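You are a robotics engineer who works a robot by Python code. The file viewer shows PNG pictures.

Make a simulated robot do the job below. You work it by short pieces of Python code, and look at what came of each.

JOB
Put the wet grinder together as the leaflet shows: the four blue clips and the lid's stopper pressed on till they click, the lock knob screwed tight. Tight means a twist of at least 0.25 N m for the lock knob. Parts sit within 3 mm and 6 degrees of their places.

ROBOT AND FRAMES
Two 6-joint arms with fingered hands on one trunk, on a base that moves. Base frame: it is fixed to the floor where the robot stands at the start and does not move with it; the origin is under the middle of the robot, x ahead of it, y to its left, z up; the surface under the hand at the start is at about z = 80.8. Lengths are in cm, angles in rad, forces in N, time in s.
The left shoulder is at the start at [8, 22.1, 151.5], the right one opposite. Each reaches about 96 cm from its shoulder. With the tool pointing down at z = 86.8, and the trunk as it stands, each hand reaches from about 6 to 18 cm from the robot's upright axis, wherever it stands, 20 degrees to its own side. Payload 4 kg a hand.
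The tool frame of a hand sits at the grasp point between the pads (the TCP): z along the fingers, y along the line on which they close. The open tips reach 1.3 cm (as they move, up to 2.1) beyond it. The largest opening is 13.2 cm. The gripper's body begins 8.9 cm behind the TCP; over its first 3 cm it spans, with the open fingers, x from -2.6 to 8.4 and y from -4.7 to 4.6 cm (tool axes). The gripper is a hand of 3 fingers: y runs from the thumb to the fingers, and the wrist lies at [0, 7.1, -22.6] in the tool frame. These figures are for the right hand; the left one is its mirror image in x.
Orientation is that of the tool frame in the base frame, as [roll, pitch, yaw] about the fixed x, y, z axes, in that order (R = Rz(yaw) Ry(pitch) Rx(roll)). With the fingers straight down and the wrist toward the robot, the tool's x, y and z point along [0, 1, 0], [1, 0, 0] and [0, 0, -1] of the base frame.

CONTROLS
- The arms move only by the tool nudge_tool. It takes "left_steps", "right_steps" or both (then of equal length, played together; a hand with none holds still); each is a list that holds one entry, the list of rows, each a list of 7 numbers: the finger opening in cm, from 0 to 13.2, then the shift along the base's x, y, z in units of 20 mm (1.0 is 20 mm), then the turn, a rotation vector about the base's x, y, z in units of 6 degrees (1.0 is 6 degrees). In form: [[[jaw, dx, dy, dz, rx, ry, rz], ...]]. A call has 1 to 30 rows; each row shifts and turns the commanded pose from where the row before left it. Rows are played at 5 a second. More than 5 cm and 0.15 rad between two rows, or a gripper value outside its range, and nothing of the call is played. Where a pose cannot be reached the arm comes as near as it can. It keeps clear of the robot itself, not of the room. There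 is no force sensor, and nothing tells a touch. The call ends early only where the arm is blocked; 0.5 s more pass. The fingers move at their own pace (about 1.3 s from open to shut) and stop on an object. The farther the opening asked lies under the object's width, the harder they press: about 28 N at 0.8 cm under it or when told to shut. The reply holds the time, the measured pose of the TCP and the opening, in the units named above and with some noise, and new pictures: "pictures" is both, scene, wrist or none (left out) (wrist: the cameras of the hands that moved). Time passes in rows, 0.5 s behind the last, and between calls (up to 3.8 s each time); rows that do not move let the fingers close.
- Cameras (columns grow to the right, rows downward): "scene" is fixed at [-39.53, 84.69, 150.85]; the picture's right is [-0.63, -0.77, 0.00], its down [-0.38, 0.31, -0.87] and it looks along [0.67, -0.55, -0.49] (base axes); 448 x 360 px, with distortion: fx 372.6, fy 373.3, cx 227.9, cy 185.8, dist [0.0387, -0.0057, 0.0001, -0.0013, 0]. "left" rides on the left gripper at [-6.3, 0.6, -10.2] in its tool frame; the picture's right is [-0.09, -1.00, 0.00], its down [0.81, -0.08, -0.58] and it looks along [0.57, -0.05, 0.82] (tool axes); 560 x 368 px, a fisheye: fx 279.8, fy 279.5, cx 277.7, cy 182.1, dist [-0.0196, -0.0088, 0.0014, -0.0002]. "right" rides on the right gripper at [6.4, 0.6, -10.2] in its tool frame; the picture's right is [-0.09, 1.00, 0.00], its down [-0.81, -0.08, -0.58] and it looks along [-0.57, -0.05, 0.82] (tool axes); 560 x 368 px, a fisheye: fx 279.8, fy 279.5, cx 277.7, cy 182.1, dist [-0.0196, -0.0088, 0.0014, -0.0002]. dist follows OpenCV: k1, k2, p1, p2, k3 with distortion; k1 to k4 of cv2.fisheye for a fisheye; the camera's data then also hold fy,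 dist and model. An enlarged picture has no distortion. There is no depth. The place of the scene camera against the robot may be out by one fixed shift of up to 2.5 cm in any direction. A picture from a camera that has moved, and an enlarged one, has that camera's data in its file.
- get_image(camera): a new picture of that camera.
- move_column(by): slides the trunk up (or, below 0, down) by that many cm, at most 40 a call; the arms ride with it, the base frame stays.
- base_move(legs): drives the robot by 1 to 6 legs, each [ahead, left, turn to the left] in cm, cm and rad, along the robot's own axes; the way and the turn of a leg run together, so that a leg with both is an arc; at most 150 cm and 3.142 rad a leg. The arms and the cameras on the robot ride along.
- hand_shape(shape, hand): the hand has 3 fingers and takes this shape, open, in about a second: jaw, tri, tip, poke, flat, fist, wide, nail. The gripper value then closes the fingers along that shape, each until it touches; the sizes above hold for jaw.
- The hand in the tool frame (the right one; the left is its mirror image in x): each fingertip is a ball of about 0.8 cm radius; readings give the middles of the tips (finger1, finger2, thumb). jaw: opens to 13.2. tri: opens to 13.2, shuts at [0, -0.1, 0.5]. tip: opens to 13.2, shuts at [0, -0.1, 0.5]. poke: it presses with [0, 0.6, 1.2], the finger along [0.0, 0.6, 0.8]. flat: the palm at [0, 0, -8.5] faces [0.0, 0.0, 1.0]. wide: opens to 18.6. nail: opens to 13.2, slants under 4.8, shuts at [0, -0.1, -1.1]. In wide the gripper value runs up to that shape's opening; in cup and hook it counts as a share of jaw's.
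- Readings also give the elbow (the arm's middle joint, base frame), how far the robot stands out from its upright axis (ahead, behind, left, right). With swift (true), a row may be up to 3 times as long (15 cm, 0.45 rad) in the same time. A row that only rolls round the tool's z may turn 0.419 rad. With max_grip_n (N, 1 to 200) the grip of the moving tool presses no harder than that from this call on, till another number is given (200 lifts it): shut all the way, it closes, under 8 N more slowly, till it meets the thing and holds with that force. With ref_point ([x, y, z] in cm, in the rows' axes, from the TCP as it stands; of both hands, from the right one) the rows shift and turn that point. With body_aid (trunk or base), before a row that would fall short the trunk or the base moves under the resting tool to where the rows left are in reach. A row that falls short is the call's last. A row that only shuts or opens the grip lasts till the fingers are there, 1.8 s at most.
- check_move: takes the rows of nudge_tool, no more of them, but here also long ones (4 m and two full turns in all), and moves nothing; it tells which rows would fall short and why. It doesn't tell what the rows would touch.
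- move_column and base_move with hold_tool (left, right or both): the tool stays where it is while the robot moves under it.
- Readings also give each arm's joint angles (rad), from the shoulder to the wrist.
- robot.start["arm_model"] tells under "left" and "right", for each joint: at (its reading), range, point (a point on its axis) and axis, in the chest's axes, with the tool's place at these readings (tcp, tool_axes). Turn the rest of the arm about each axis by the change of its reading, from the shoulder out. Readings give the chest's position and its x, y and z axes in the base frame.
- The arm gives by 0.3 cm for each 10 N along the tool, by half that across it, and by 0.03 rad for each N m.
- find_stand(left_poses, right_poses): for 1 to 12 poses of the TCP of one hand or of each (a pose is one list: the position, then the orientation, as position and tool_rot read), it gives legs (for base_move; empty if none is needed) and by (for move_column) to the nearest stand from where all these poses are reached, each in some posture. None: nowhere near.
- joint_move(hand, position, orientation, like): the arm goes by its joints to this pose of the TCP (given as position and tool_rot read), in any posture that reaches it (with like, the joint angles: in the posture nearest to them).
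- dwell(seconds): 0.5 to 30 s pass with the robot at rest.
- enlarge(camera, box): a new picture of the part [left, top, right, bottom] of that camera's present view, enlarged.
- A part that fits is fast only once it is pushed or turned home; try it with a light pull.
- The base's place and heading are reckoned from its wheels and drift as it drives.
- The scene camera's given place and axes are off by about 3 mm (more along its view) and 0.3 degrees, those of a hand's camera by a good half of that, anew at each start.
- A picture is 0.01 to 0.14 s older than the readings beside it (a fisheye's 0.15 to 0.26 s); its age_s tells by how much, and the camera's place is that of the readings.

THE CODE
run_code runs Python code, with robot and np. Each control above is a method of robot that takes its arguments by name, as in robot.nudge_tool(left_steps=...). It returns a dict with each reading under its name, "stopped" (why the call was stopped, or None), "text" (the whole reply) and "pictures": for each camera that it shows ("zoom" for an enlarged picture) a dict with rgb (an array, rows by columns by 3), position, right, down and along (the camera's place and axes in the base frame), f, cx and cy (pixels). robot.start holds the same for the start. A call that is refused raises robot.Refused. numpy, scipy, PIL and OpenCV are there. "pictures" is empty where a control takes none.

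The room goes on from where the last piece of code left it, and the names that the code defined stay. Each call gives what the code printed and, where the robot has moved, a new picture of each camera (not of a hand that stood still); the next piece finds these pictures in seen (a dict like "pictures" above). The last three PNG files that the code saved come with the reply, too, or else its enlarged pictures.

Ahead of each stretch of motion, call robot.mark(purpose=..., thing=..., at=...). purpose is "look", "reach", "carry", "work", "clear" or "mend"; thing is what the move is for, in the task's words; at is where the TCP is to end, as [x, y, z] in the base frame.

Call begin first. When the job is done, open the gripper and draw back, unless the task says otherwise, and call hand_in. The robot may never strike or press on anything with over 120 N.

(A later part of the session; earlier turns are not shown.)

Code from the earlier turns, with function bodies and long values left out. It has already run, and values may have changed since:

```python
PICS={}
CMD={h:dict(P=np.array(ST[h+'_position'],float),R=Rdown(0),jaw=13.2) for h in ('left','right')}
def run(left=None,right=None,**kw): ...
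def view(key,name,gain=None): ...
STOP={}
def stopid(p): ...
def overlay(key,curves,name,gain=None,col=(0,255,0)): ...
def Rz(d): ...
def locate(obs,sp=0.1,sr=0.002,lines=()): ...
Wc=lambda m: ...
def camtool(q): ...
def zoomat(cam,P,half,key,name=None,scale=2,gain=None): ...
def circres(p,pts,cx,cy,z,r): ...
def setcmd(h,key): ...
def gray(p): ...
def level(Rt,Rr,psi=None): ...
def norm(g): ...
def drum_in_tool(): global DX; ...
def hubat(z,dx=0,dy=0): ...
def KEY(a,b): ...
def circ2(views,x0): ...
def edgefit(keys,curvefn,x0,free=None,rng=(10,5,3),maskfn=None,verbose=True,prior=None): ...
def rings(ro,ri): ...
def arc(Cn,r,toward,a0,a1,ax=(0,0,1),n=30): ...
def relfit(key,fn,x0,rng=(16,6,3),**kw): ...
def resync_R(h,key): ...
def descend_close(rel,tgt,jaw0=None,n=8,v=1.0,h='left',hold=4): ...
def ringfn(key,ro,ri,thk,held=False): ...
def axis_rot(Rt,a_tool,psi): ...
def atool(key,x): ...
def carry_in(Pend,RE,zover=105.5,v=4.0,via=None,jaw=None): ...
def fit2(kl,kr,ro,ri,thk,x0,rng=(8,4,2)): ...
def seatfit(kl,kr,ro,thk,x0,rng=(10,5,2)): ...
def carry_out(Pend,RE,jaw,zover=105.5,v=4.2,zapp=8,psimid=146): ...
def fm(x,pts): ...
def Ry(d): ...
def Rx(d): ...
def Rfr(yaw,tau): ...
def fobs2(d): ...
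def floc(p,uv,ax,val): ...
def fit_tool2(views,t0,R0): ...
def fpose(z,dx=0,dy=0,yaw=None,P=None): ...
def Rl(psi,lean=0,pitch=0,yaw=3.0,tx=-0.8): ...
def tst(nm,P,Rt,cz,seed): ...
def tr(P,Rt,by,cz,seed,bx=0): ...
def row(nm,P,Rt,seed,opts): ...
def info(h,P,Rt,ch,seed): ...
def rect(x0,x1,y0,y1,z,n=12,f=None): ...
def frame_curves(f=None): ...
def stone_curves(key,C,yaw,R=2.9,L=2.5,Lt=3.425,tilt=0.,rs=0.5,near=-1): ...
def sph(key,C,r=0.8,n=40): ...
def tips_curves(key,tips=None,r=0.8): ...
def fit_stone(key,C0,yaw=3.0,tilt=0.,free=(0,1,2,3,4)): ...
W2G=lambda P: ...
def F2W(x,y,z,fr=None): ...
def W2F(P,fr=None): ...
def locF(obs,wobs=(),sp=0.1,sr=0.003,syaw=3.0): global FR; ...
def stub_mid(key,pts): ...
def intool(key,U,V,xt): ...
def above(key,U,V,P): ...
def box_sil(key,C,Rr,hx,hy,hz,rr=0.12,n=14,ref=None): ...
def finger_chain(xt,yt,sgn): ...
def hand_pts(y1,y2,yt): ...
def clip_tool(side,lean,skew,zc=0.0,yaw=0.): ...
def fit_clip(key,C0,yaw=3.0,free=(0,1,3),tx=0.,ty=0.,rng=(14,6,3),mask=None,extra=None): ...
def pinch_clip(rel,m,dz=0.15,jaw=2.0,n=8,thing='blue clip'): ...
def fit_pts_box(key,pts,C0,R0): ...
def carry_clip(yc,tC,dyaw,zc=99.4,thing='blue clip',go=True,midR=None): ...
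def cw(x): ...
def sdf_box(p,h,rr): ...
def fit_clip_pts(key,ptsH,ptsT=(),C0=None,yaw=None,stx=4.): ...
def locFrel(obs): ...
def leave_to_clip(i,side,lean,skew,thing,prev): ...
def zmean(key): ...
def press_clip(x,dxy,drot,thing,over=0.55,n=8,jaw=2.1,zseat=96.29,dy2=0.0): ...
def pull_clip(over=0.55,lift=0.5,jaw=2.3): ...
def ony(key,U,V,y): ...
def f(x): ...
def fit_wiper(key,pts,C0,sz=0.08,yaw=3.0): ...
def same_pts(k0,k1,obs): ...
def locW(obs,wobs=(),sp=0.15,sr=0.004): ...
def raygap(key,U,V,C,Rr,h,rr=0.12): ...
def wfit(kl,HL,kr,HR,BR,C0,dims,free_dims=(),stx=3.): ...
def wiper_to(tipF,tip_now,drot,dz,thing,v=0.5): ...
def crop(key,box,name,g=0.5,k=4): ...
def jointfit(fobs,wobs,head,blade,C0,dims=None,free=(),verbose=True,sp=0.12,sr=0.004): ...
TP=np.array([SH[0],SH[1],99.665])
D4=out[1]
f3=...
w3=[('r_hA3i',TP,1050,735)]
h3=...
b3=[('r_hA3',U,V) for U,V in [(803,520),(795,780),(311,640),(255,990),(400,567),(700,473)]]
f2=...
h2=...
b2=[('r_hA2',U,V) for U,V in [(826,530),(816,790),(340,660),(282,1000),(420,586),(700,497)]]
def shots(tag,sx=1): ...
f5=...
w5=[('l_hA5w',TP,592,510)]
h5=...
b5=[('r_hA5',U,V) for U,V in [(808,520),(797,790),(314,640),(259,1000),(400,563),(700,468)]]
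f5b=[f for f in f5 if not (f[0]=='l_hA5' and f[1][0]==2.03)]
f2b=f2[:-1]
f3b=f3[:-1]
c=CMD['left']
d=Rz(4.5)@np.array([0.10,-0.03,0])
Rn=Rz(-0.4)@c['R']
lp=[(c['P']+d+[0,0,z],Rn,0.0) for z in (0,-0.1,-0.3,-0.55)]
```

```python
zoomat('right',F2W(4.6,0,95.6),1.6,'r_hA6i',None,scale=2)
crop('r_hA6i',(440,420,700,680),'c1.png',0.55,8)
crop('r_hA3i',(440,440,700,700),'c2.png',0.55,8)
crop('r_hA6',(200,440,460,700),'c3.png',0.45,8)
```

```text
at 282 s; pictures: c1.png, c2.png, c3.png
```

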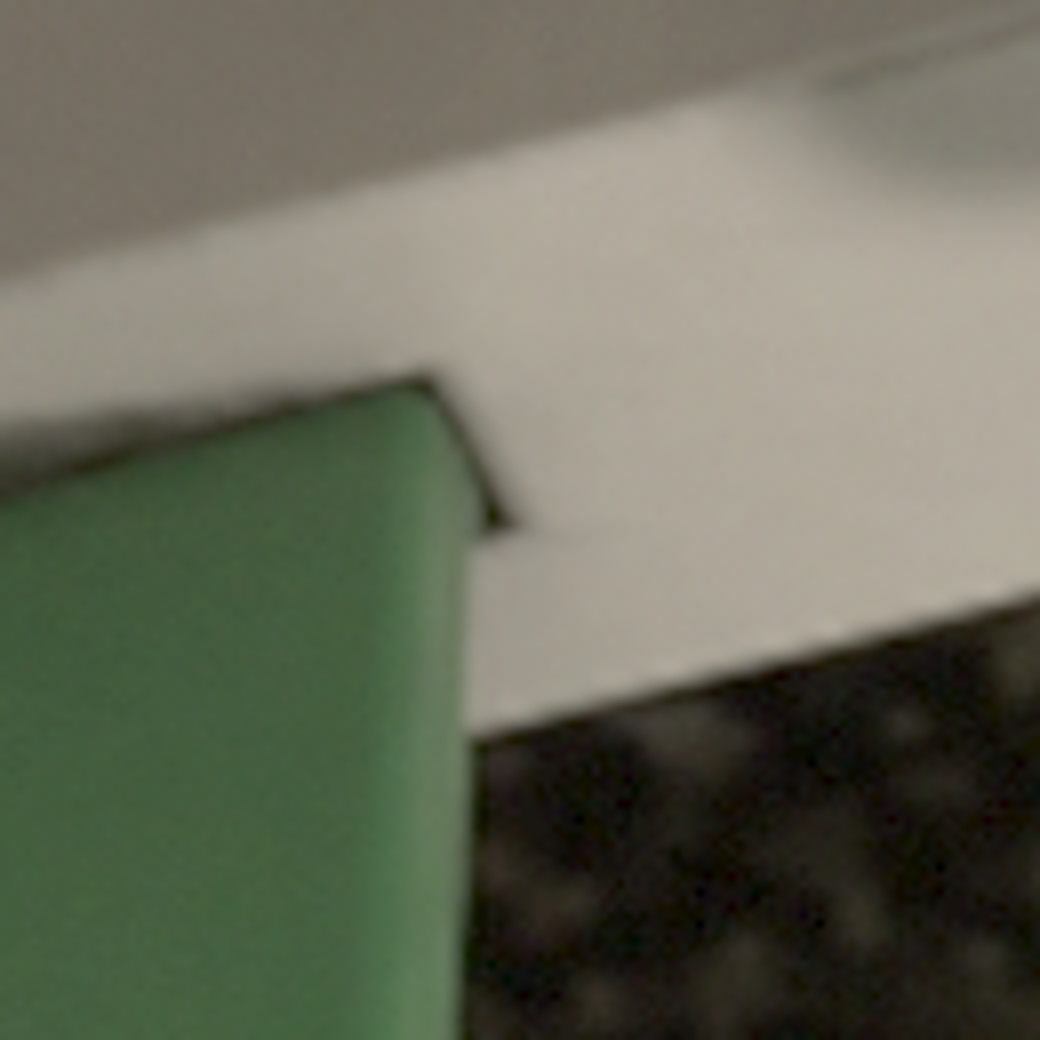

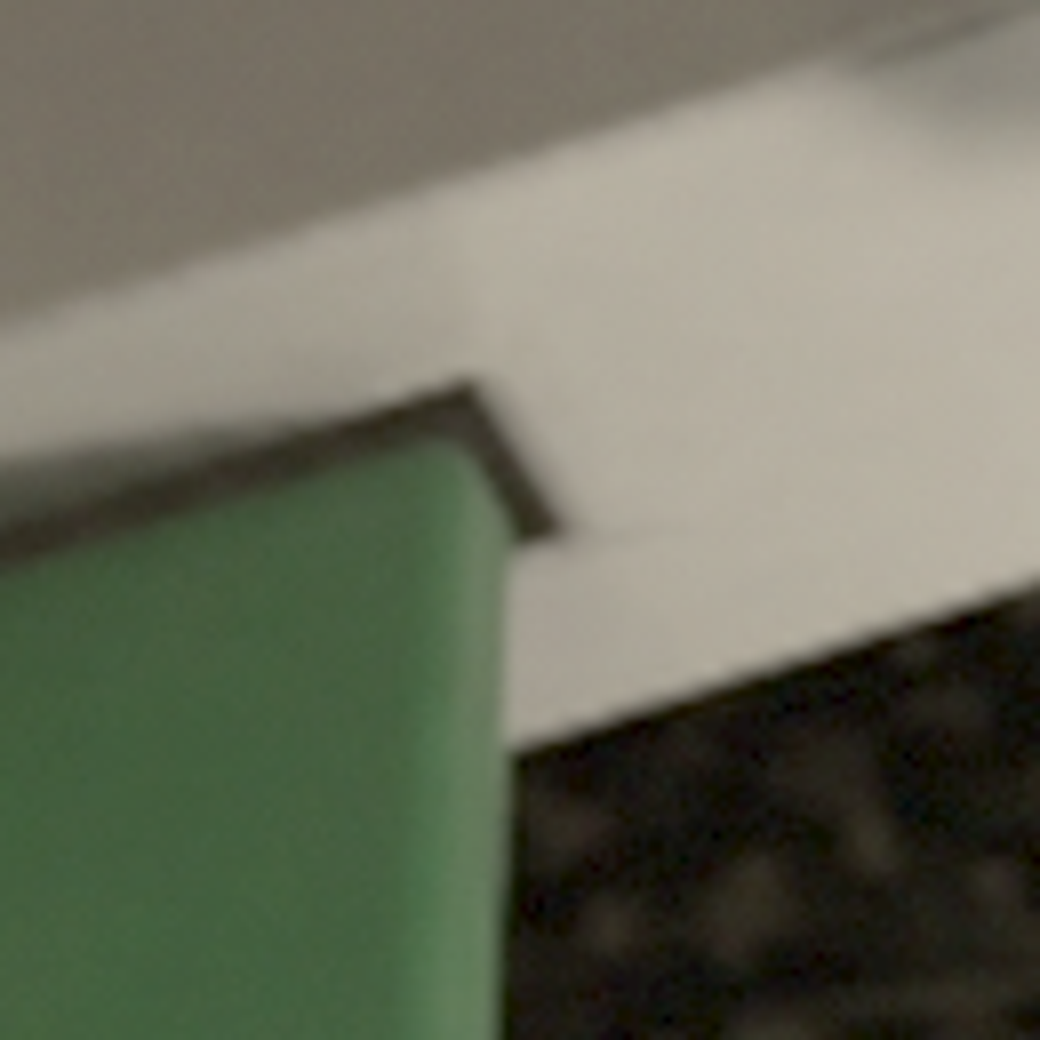

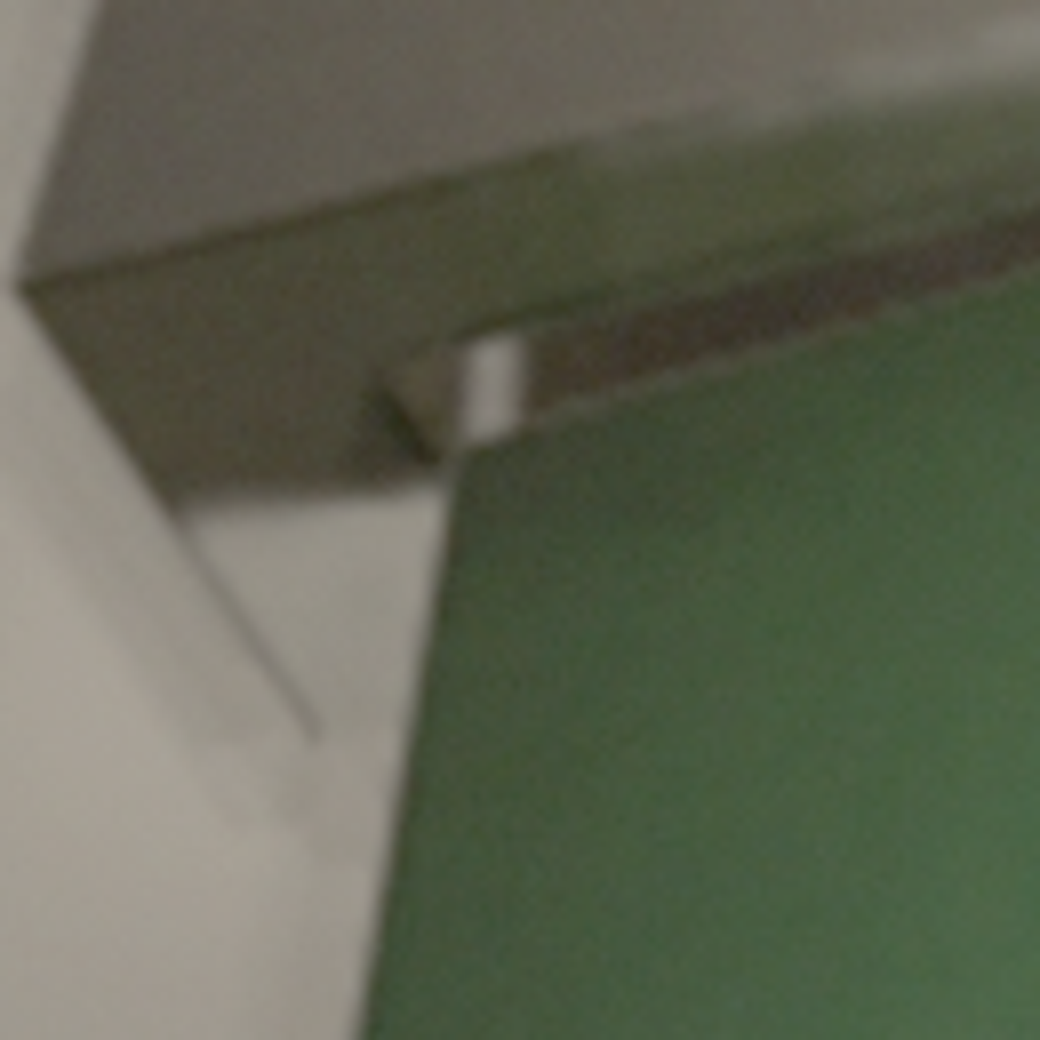

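```python
f6=[('r_hA6',(10.1,-0.8,0),205,511),('r_hA6',(10.1,0.8,0),281,625),('r_hA6',(9.4,-0.27,0),296,534),('r_hA6',(4.44,-0.27,0),785,409),('r_hA6',(4.44,0.27,0),807,447),('r_hA6',(2.03,0.8,0),1078,431),
('l_hA6',(10.1,0.8,0),562,200),('l_hA6',(10.1,-0.8,0),740,225),
('l_hA6w',(-4.44,0.27,0),552,591),('l_hA6w',(-4.44,-0.27,0),582,593),('l_hA6w',(-9.4,0.27,0),522,822),('l_hA6w',(-9.4,-0.27,0),548,824),('l_hA6w',(-10.1,0.8,0),490,850),('l_hA6w',(-10.1,-0.8,0),574,857),('l_hA6w',(-2.03,0.8,0),537,465)]
w6=[('l_hA6w',TP,591,501)]
h6=[('l_hA6',U,V) for U,V in [(542,300),(529,430),(503,660),(489,780),(457,1080),(688,300),(668,480),(647,620),(611,880),(586,1080),(575,245),(655,252)]]+[('l_hA6w',600,331)]+[('r_hA6',U,V) for U,V in [(836,960),(834,1070),(820,913)]]
b6=[('r_hA6',U,V) for U,V in [(796,500),(783,760),(305,610),(250,950),(400,526),(700,436)]]
o6=jointfit(f6,w6,h6,b6,[81.3,0.8,101.9],dims=D4)
def ov(o,key,name,gain=0.55):
    x,d,(o0,Rf),(C,Rr)=o; p=PICS[key]; i=['left','right'].index(p['cam']); STOP[stopid(p)]=x[6*i:6*i+6]
    fw=lambda a,b,c:o0+Rf@np.array([a,b,c-95.52])
    cs=frame_curves(fw)
    for h,c0 in ((d[:3],C),(d[3:],C-Rr@[0,0,d[2]+d[5]])):
        for ax in range(3):
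            for s1 in (-1,1):
                for s2 in (-1,1):
                    a=np.zeros(3); a[(ax+1)%3]=s1; a[(ax+2)%3]=s2; b=a.copy(); a[ax]=-1; b[ax]=1
                    cs.append(np.array([c0+Rr@(a*h),c0+Rr@(b*h)]))
    overlay(key,cs,name,gain,col=(255,255,0))
ov(o6,'r_hA6','a.png'); ov(o6,'l_hA6','b.png')
```

```text
res pts [-0.01 -0.01  0.01  0.02  0.   -0.02 -0.   -0.01  0.01  0.03 -0.01 -0.01 -0.02 -0.    0.01  0.01 -0.   -0.01  0.    0.01 -0.02 -0.01  0.04  0.   -0.02 -0.01
 -0.01  0.01  0.01  0.01 -0.   -0.  ]
res sil [ 0.01 -0.   -0.    0.   -0.01 -0.    0.02  0.   -0.01 -0.   -0.01  0.01  0.01 -0.02 -0.01  0.01  0.01  0.01  0.02 -0.02 -0.   -0.  ]
cams [ 0.03  0.04 -0.17] [ 0.06 -0.13 -0.01] [-0.03  0.    0.02] [0.01 0.01 0.03]
frame [0.03 0.07 0.21 3.91 1.04 2.95] sd [0.05 0.03 0.07 0.18 0.77 0.2 ]
wiper [ 81.36   0.77 101.89   4.76  -1.86   0.32] sd [0.05 0.03 0.07 0.22 0.29 0.22] dims [2.887 0.392 0.765 2.385 0.19  2.874]
corner -1 [ 4.48 -0.02 -0.11]
corner 1 [9.25 0.05 0.11]
at 282 s; pictures: a.png, b.png
```

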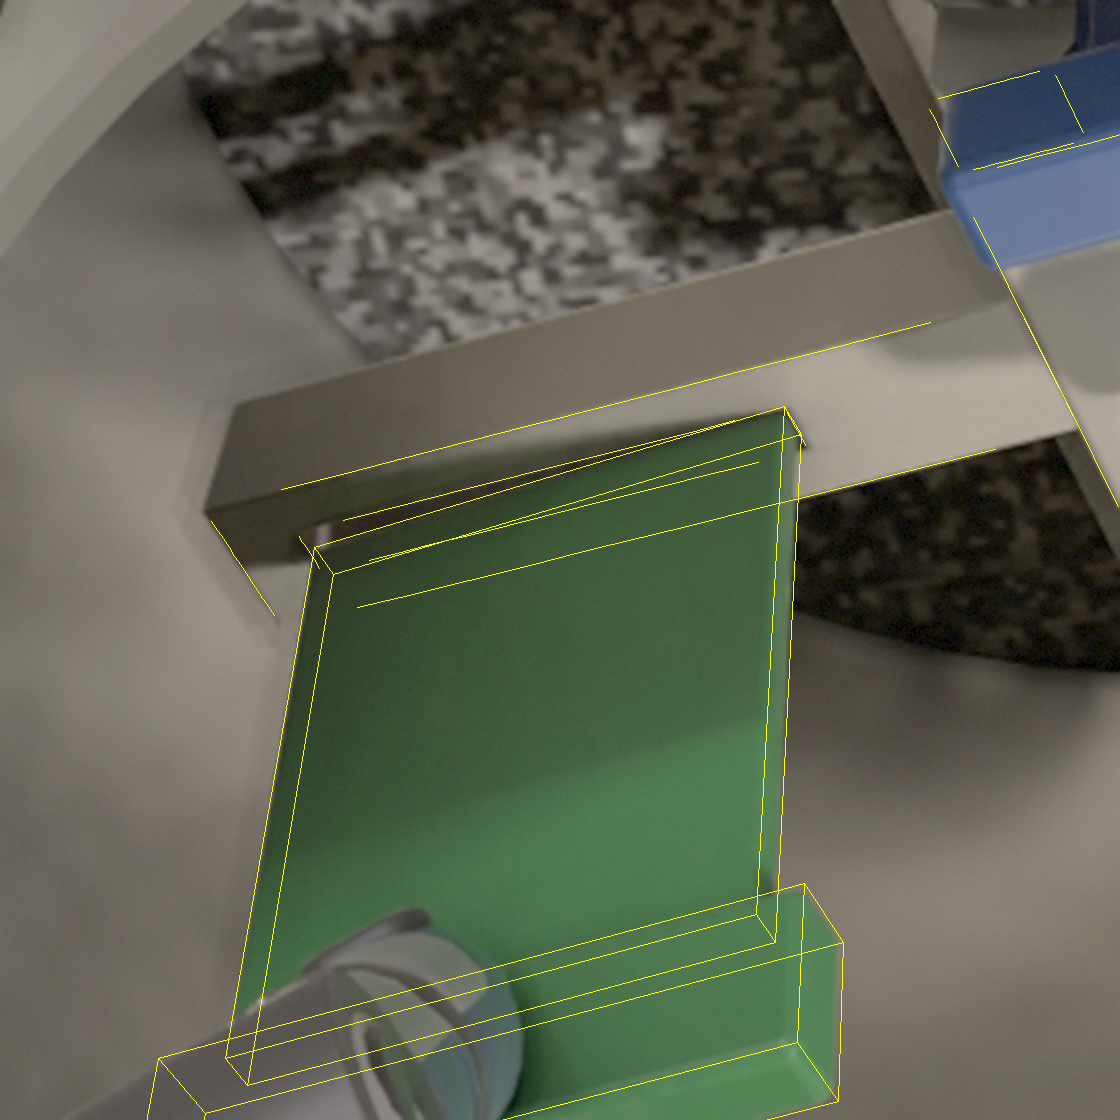

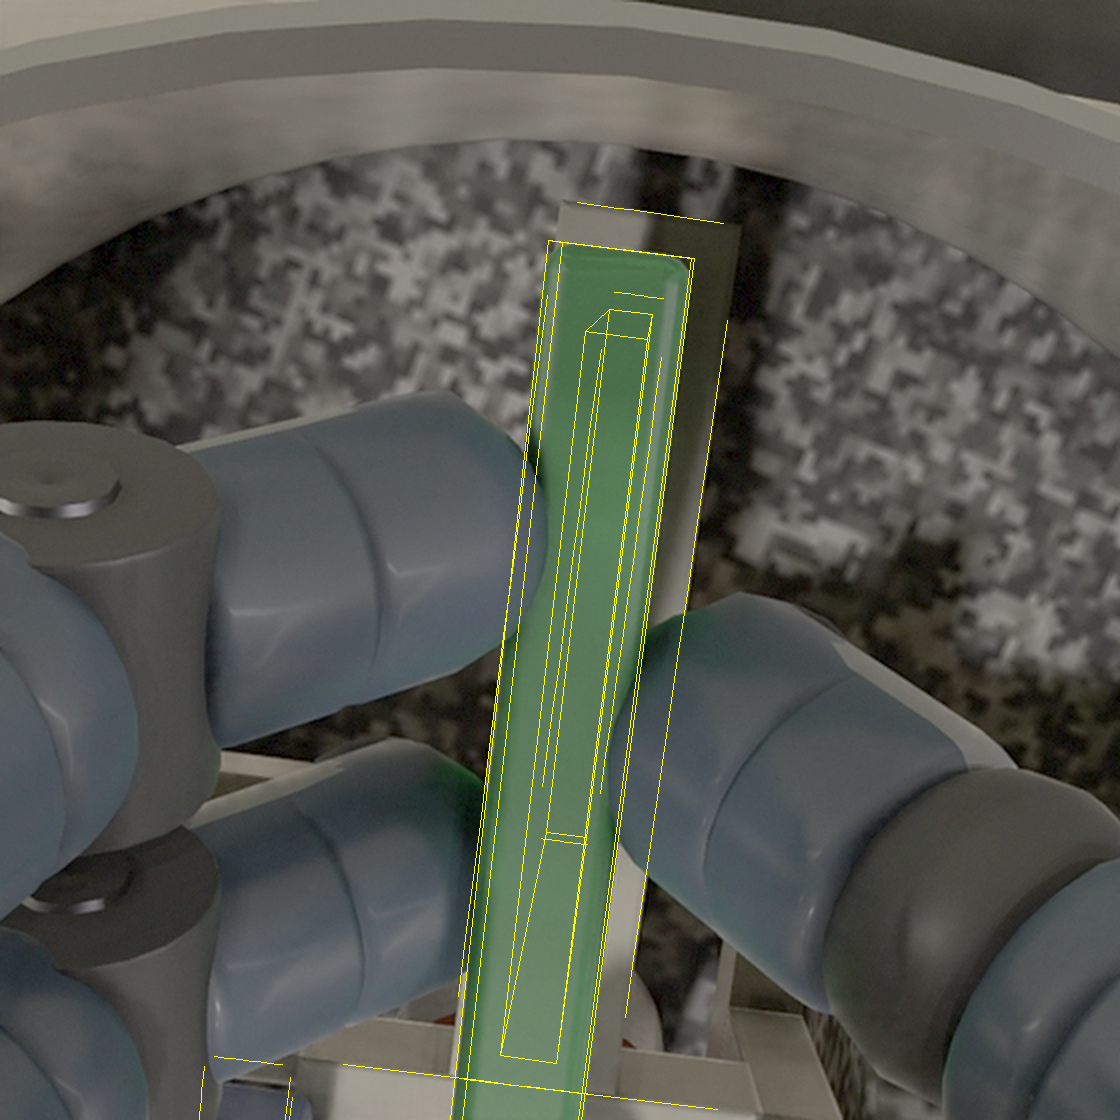

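```python
c=CMD['left']
d=Rz(4.5)@np.array([0.08,0.10,0])
robot.mark(purpose='mend',thing='green wiper',at=(c['P']+d+[0,0,0.55]).tolist())
Rn=Rz(-0.3)@c['R']
lp=[(c['P']+[0,0,0.3],c['R'],0.0),(c['P']+0.3*d+[0,0,0.55],Rn,0.0),(c['P']+d+[0,0,0.55],Rn,0.0)]
run(left=lp)
shots('hA7')
crop('r_hA7',(200,380,900,720),'c1.png',0.45,4); crop('r_hA5',(200,380,900,720),'c2.png',0.45,4); view('l_hA7','c3.png',0.7)
```

```text
left P [ 81.44   0.93 103.11] err [ 0.019 -0.143 -0.025] psi 96.4 roterr(deg) [0.09 0.22 0.28] w 0.57 q [-0.236  0.955  0.81   0.543 -1.285  1.772] t 282.6 stopped None
at 283 s; pictures: scene, left, c1.png, c2.png, c3.png
```

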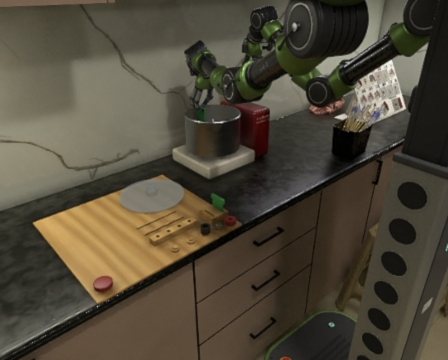

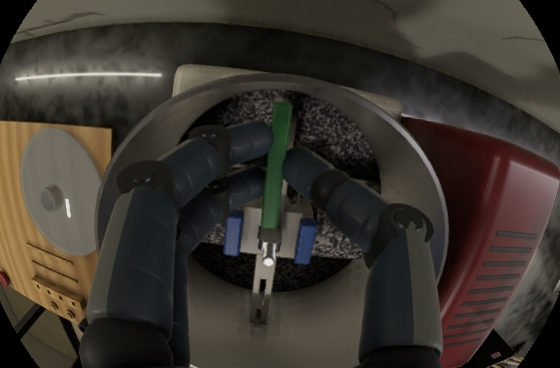

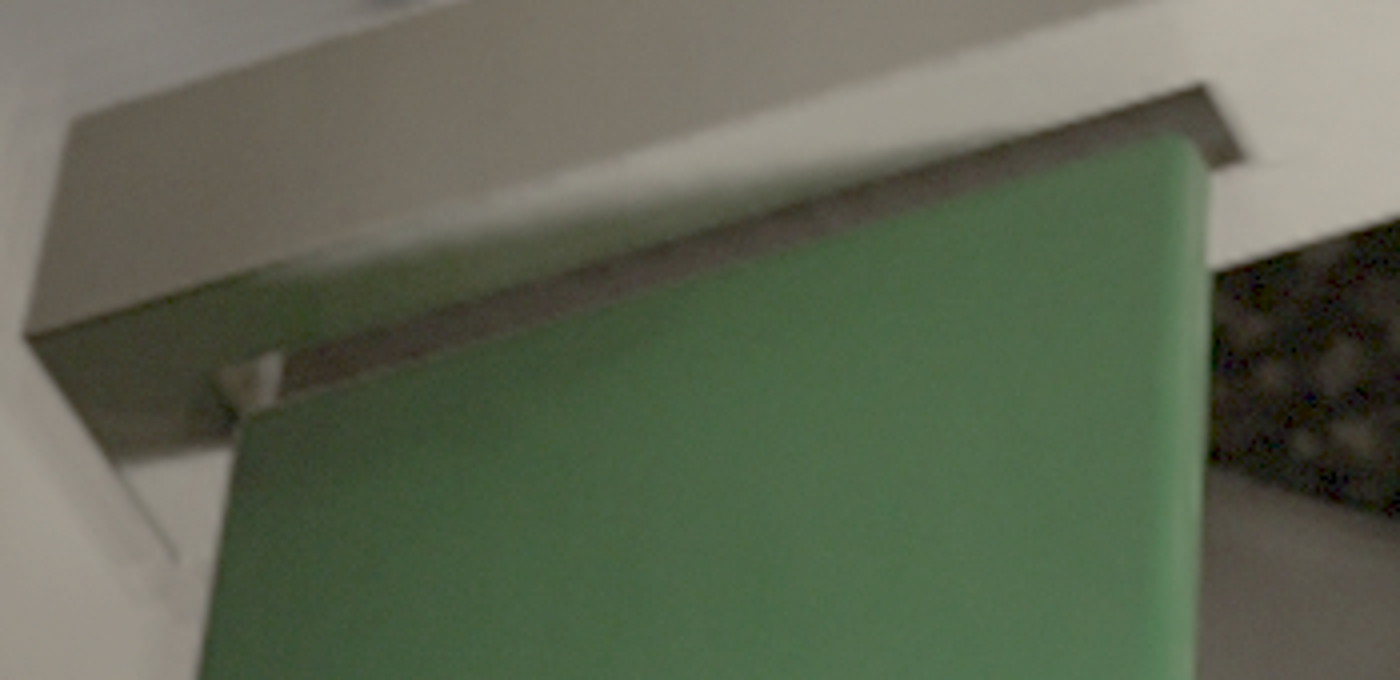

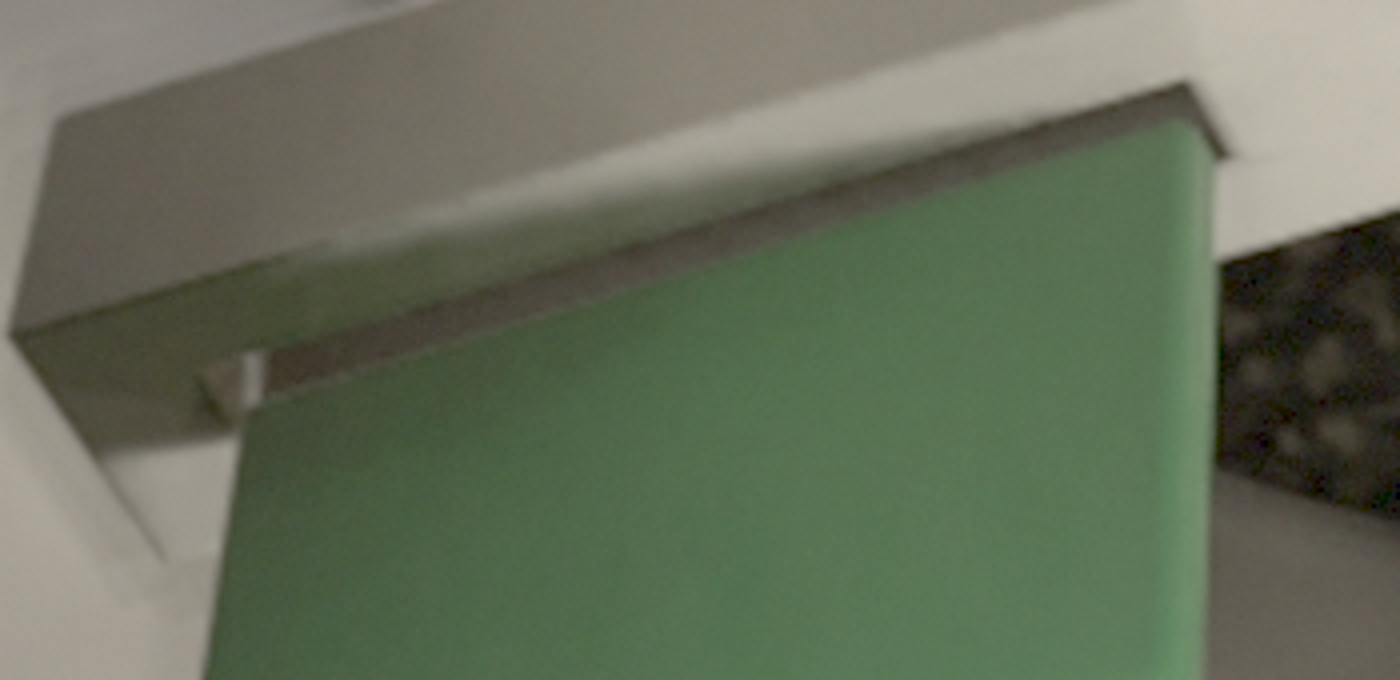

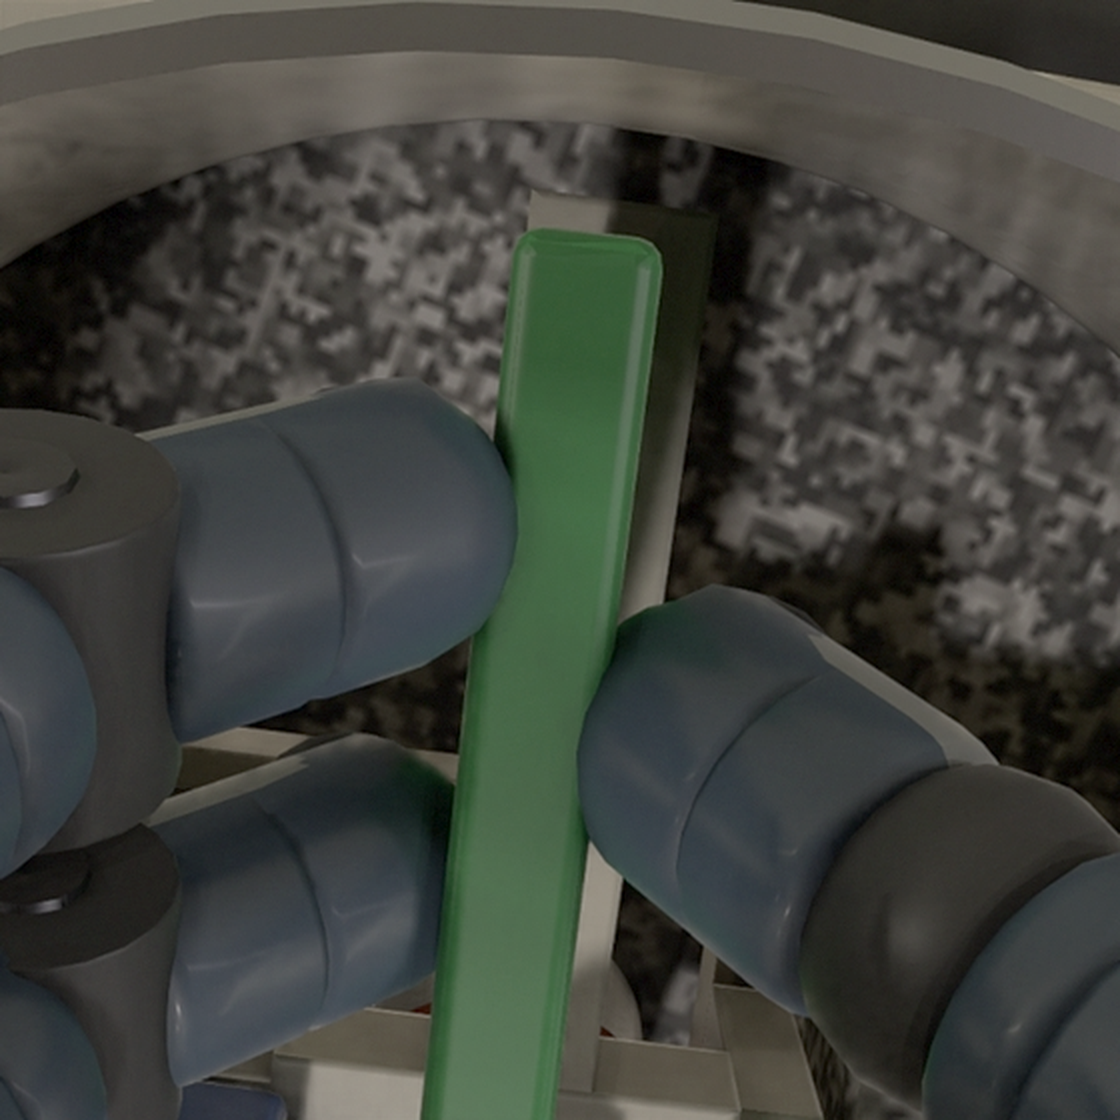

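```python
c=CMD['left']
robot.mark(purpose='carry',thing='green wiper',at=(c['P']+[0,0,-5.8]).tolist())
lp=[(c['P']+[0,0,z],c['R'],0.0) for z in (-0.12,-0.3,-0.55)]
run(left=lp)
shots('hA8')
crop('r_hA8',(200,380,900,720),'c1.png',0.45,4)
```

```text
left P [ 81.4    0.85 102.63] err [-0.021 -0.223  0.045] psi 96.4 roterr(deg) [0.09 0.22 0.28] w 0.57 q [-0.237  0.953  0.794  0.546 -1.269  1.763] t 283.6 stopped None
at 284 s; pictures: scene, left, b.png, c.png, c1.png
```

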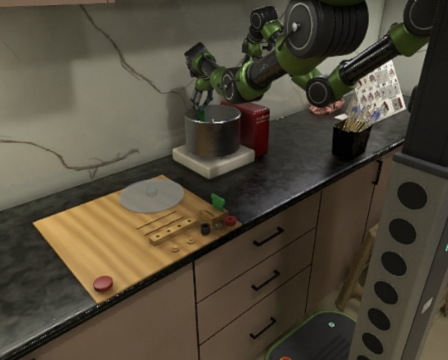

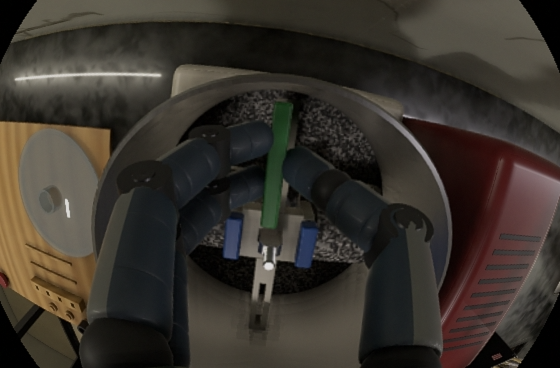

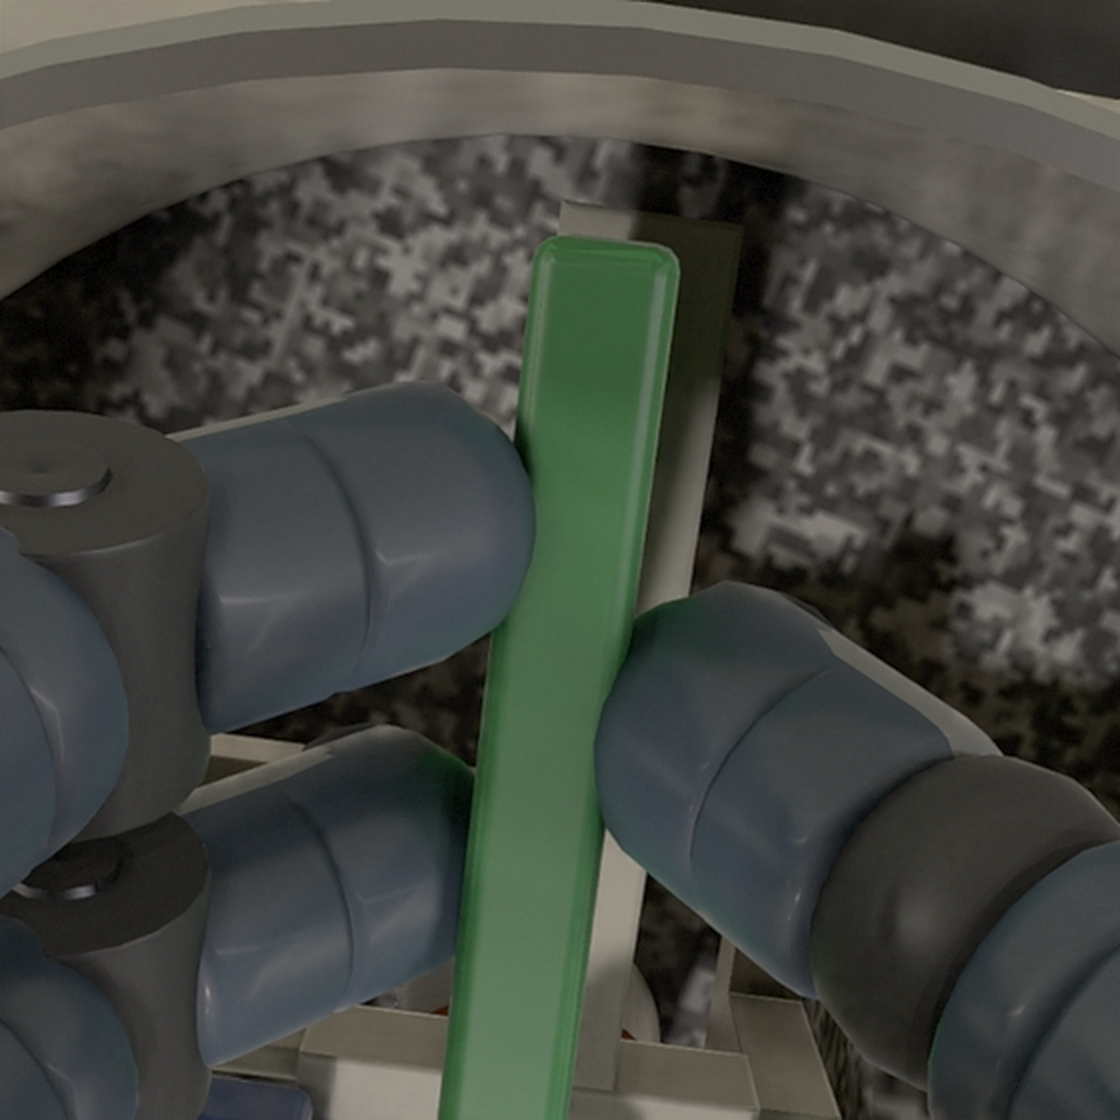

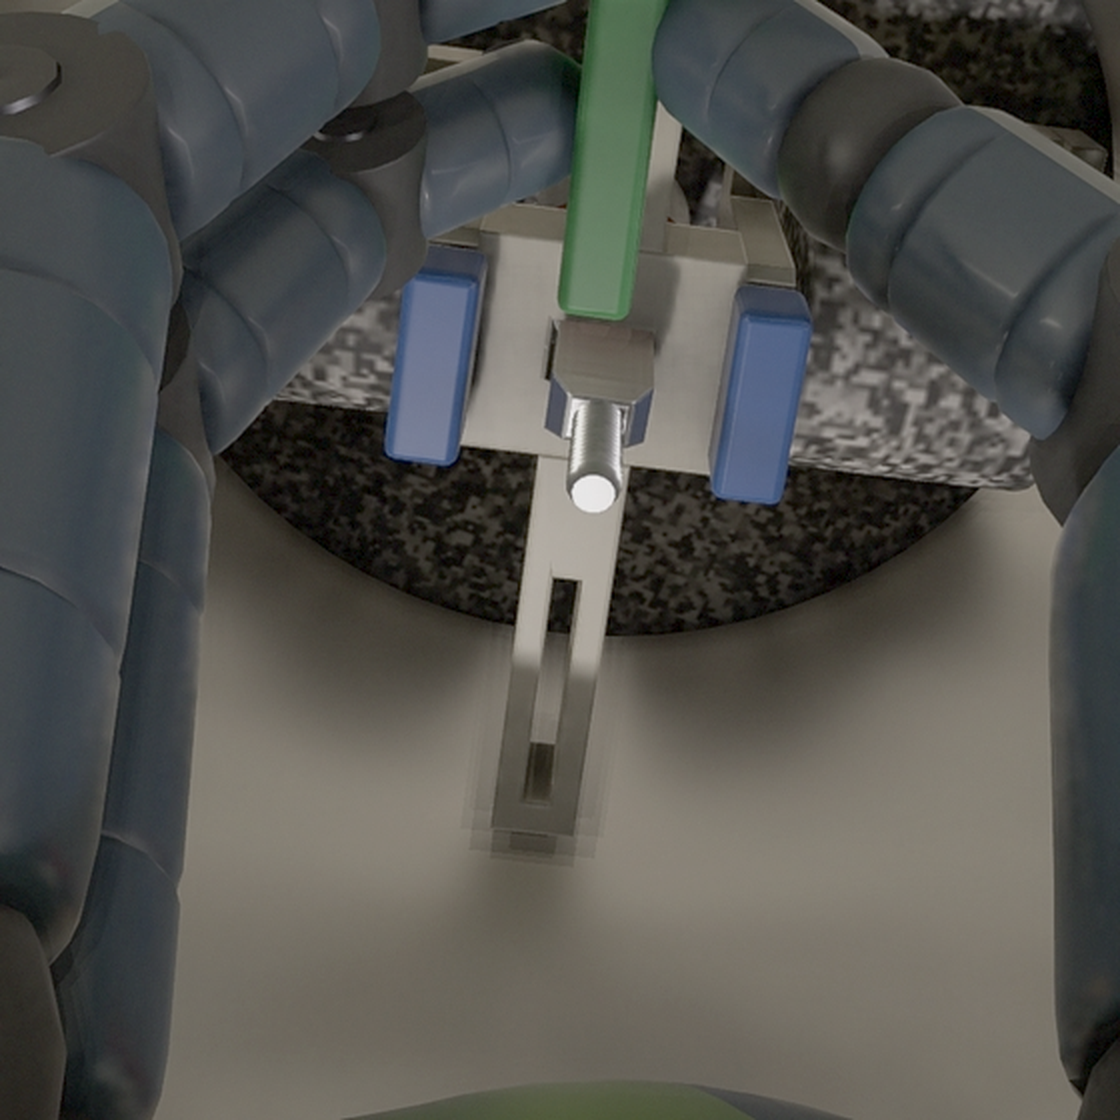

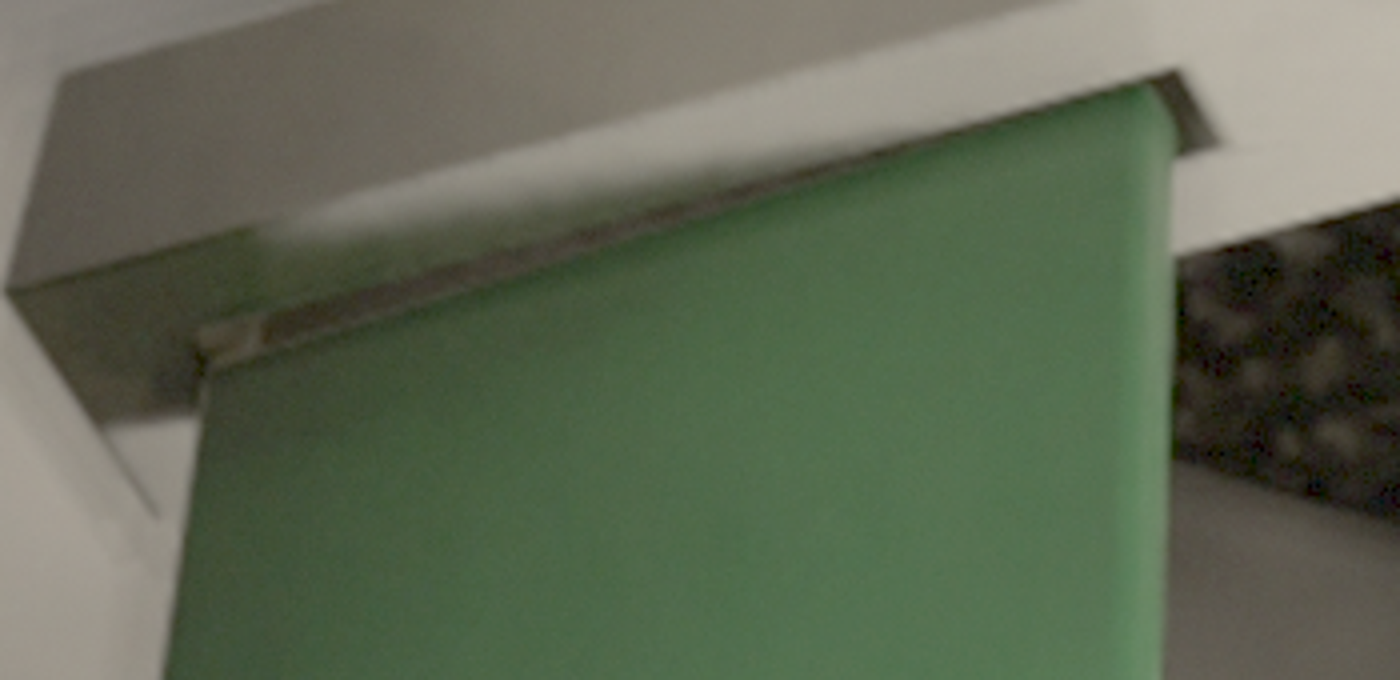

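```python
view('r_hA8','a.png',0.55)
crop('r_hA8',(640,340,900,600),'c1.png',0.55,8)
crop('r_hA8',(200,440,460,700),'c3.png',0.45,8)
```

```text
at 284 s; pictures: a.png, c1.png, c3.png
```

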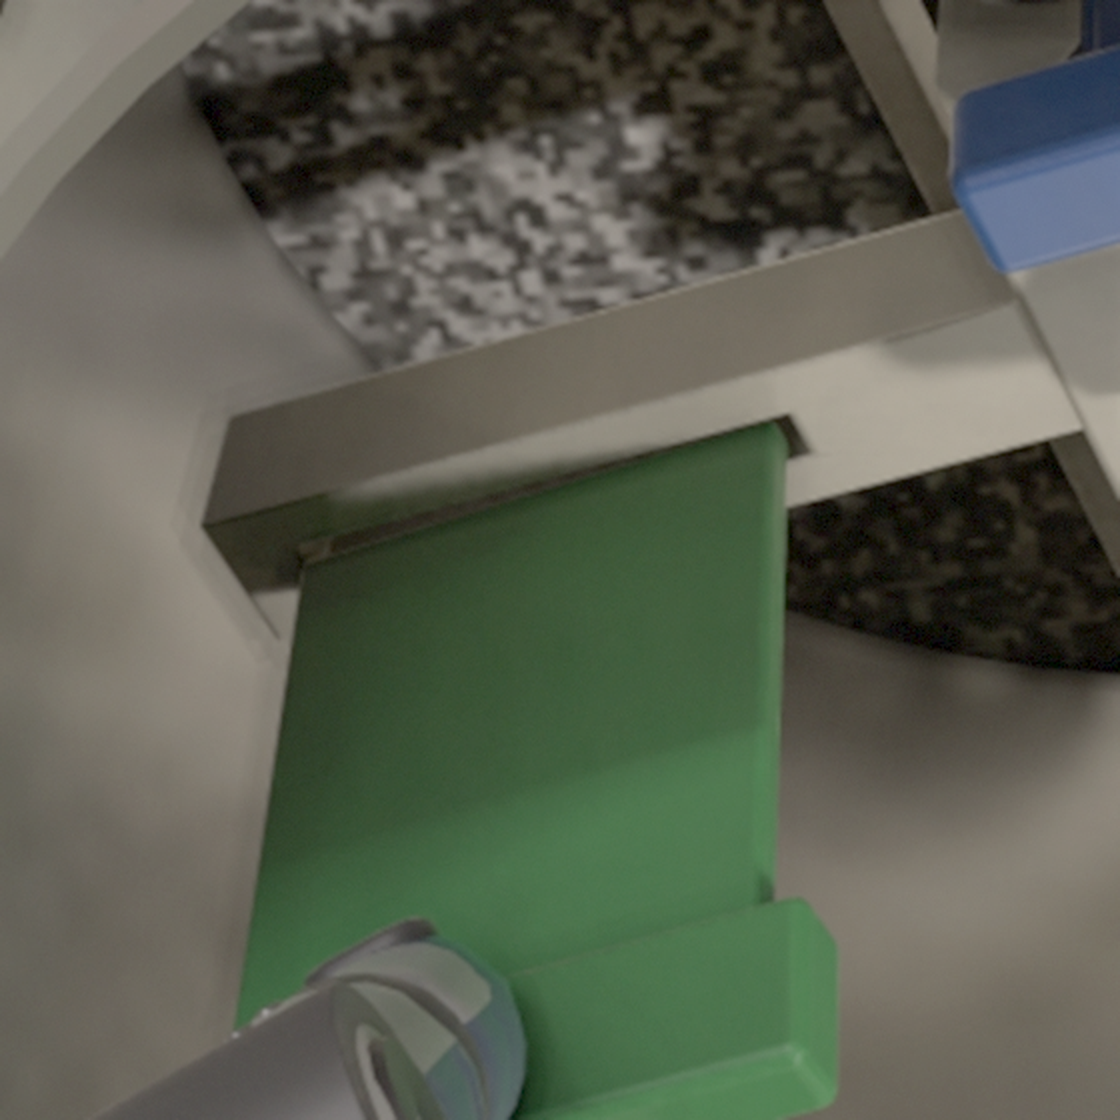

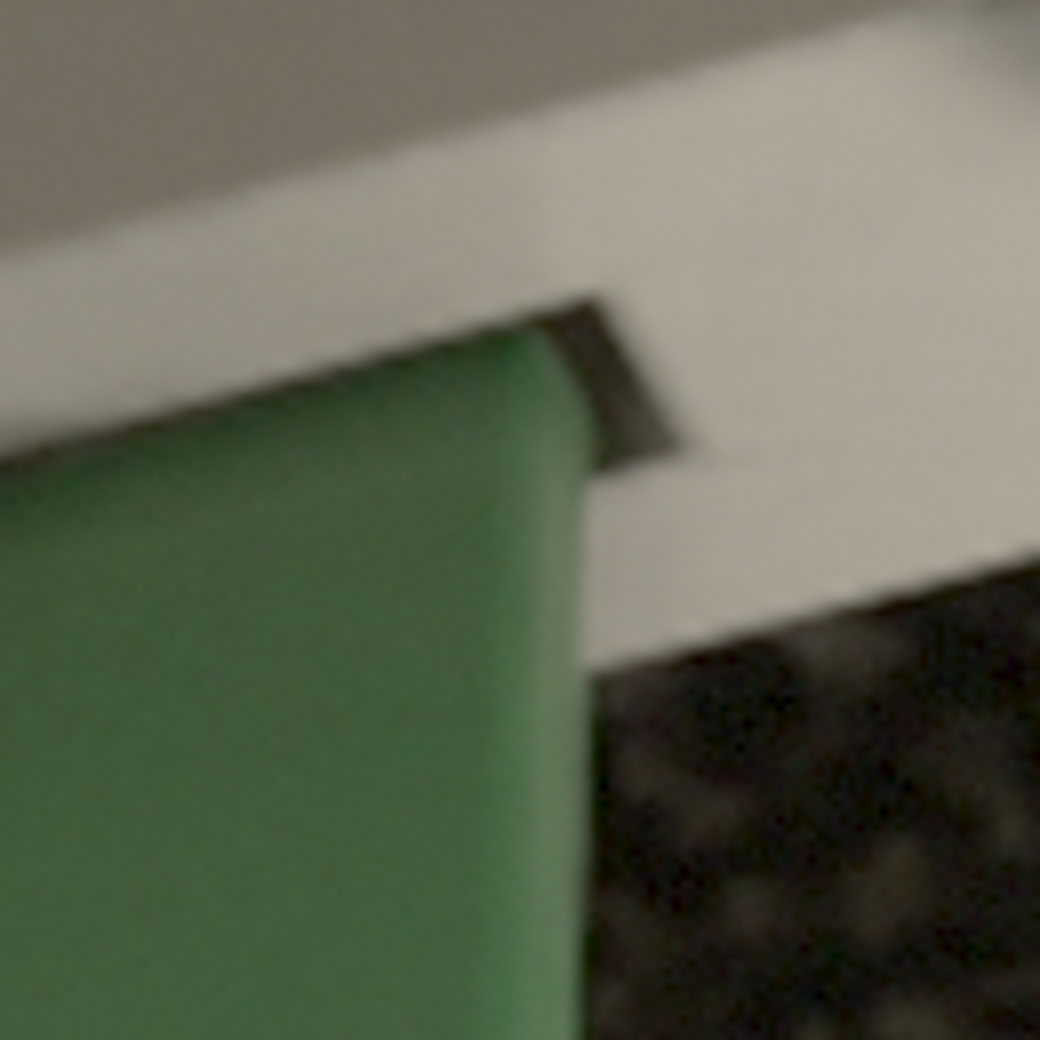

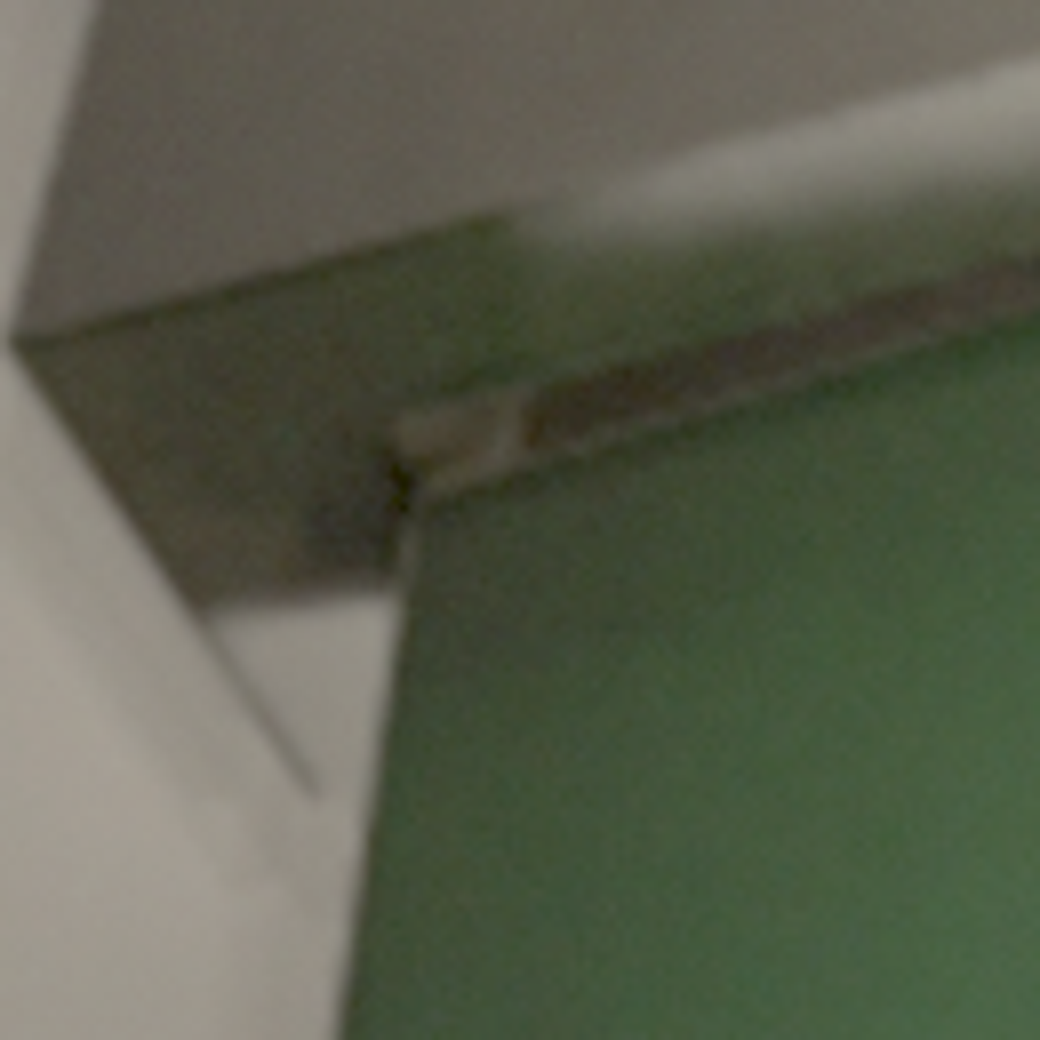

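```python
c=CMD['left']
ex=Rz(4.5)@np.array([1.,0,0]); ey=Rz(4.5)@np.array([0,1.,0])
robot.mark(purpose='carry',thing='green wiper',at=(c['P']+[-0.1,0,-5.3]).tolist())
lp=[(c['P']+a*ex+b*ey+[0,0,z],c['R'],0.0) for a,b,z in ((-0.1,-0.03,0.03),(-0.22,-0.06,0.03),(-0.22,-0.06,-0.1),(-0.17,-0.06,-0.3),(-0.12,-0.06,-0.55))]
run(left=lp)
shots('hA9')
view('r_hA9','a.png',0.55)
```

```text
left P [ 81.4    0.85 102.09] err [ 0.094 -0.153  0.055] psi 96.4 roterr(deg) [0.09 0.22 0.28] w 0.5 q [-0.237  0.949  0.787  0.548 -1.26   1.758] t 285.2 stopped None
at 285 s; pictures: scene, left, b.png, c.png, a.png
```

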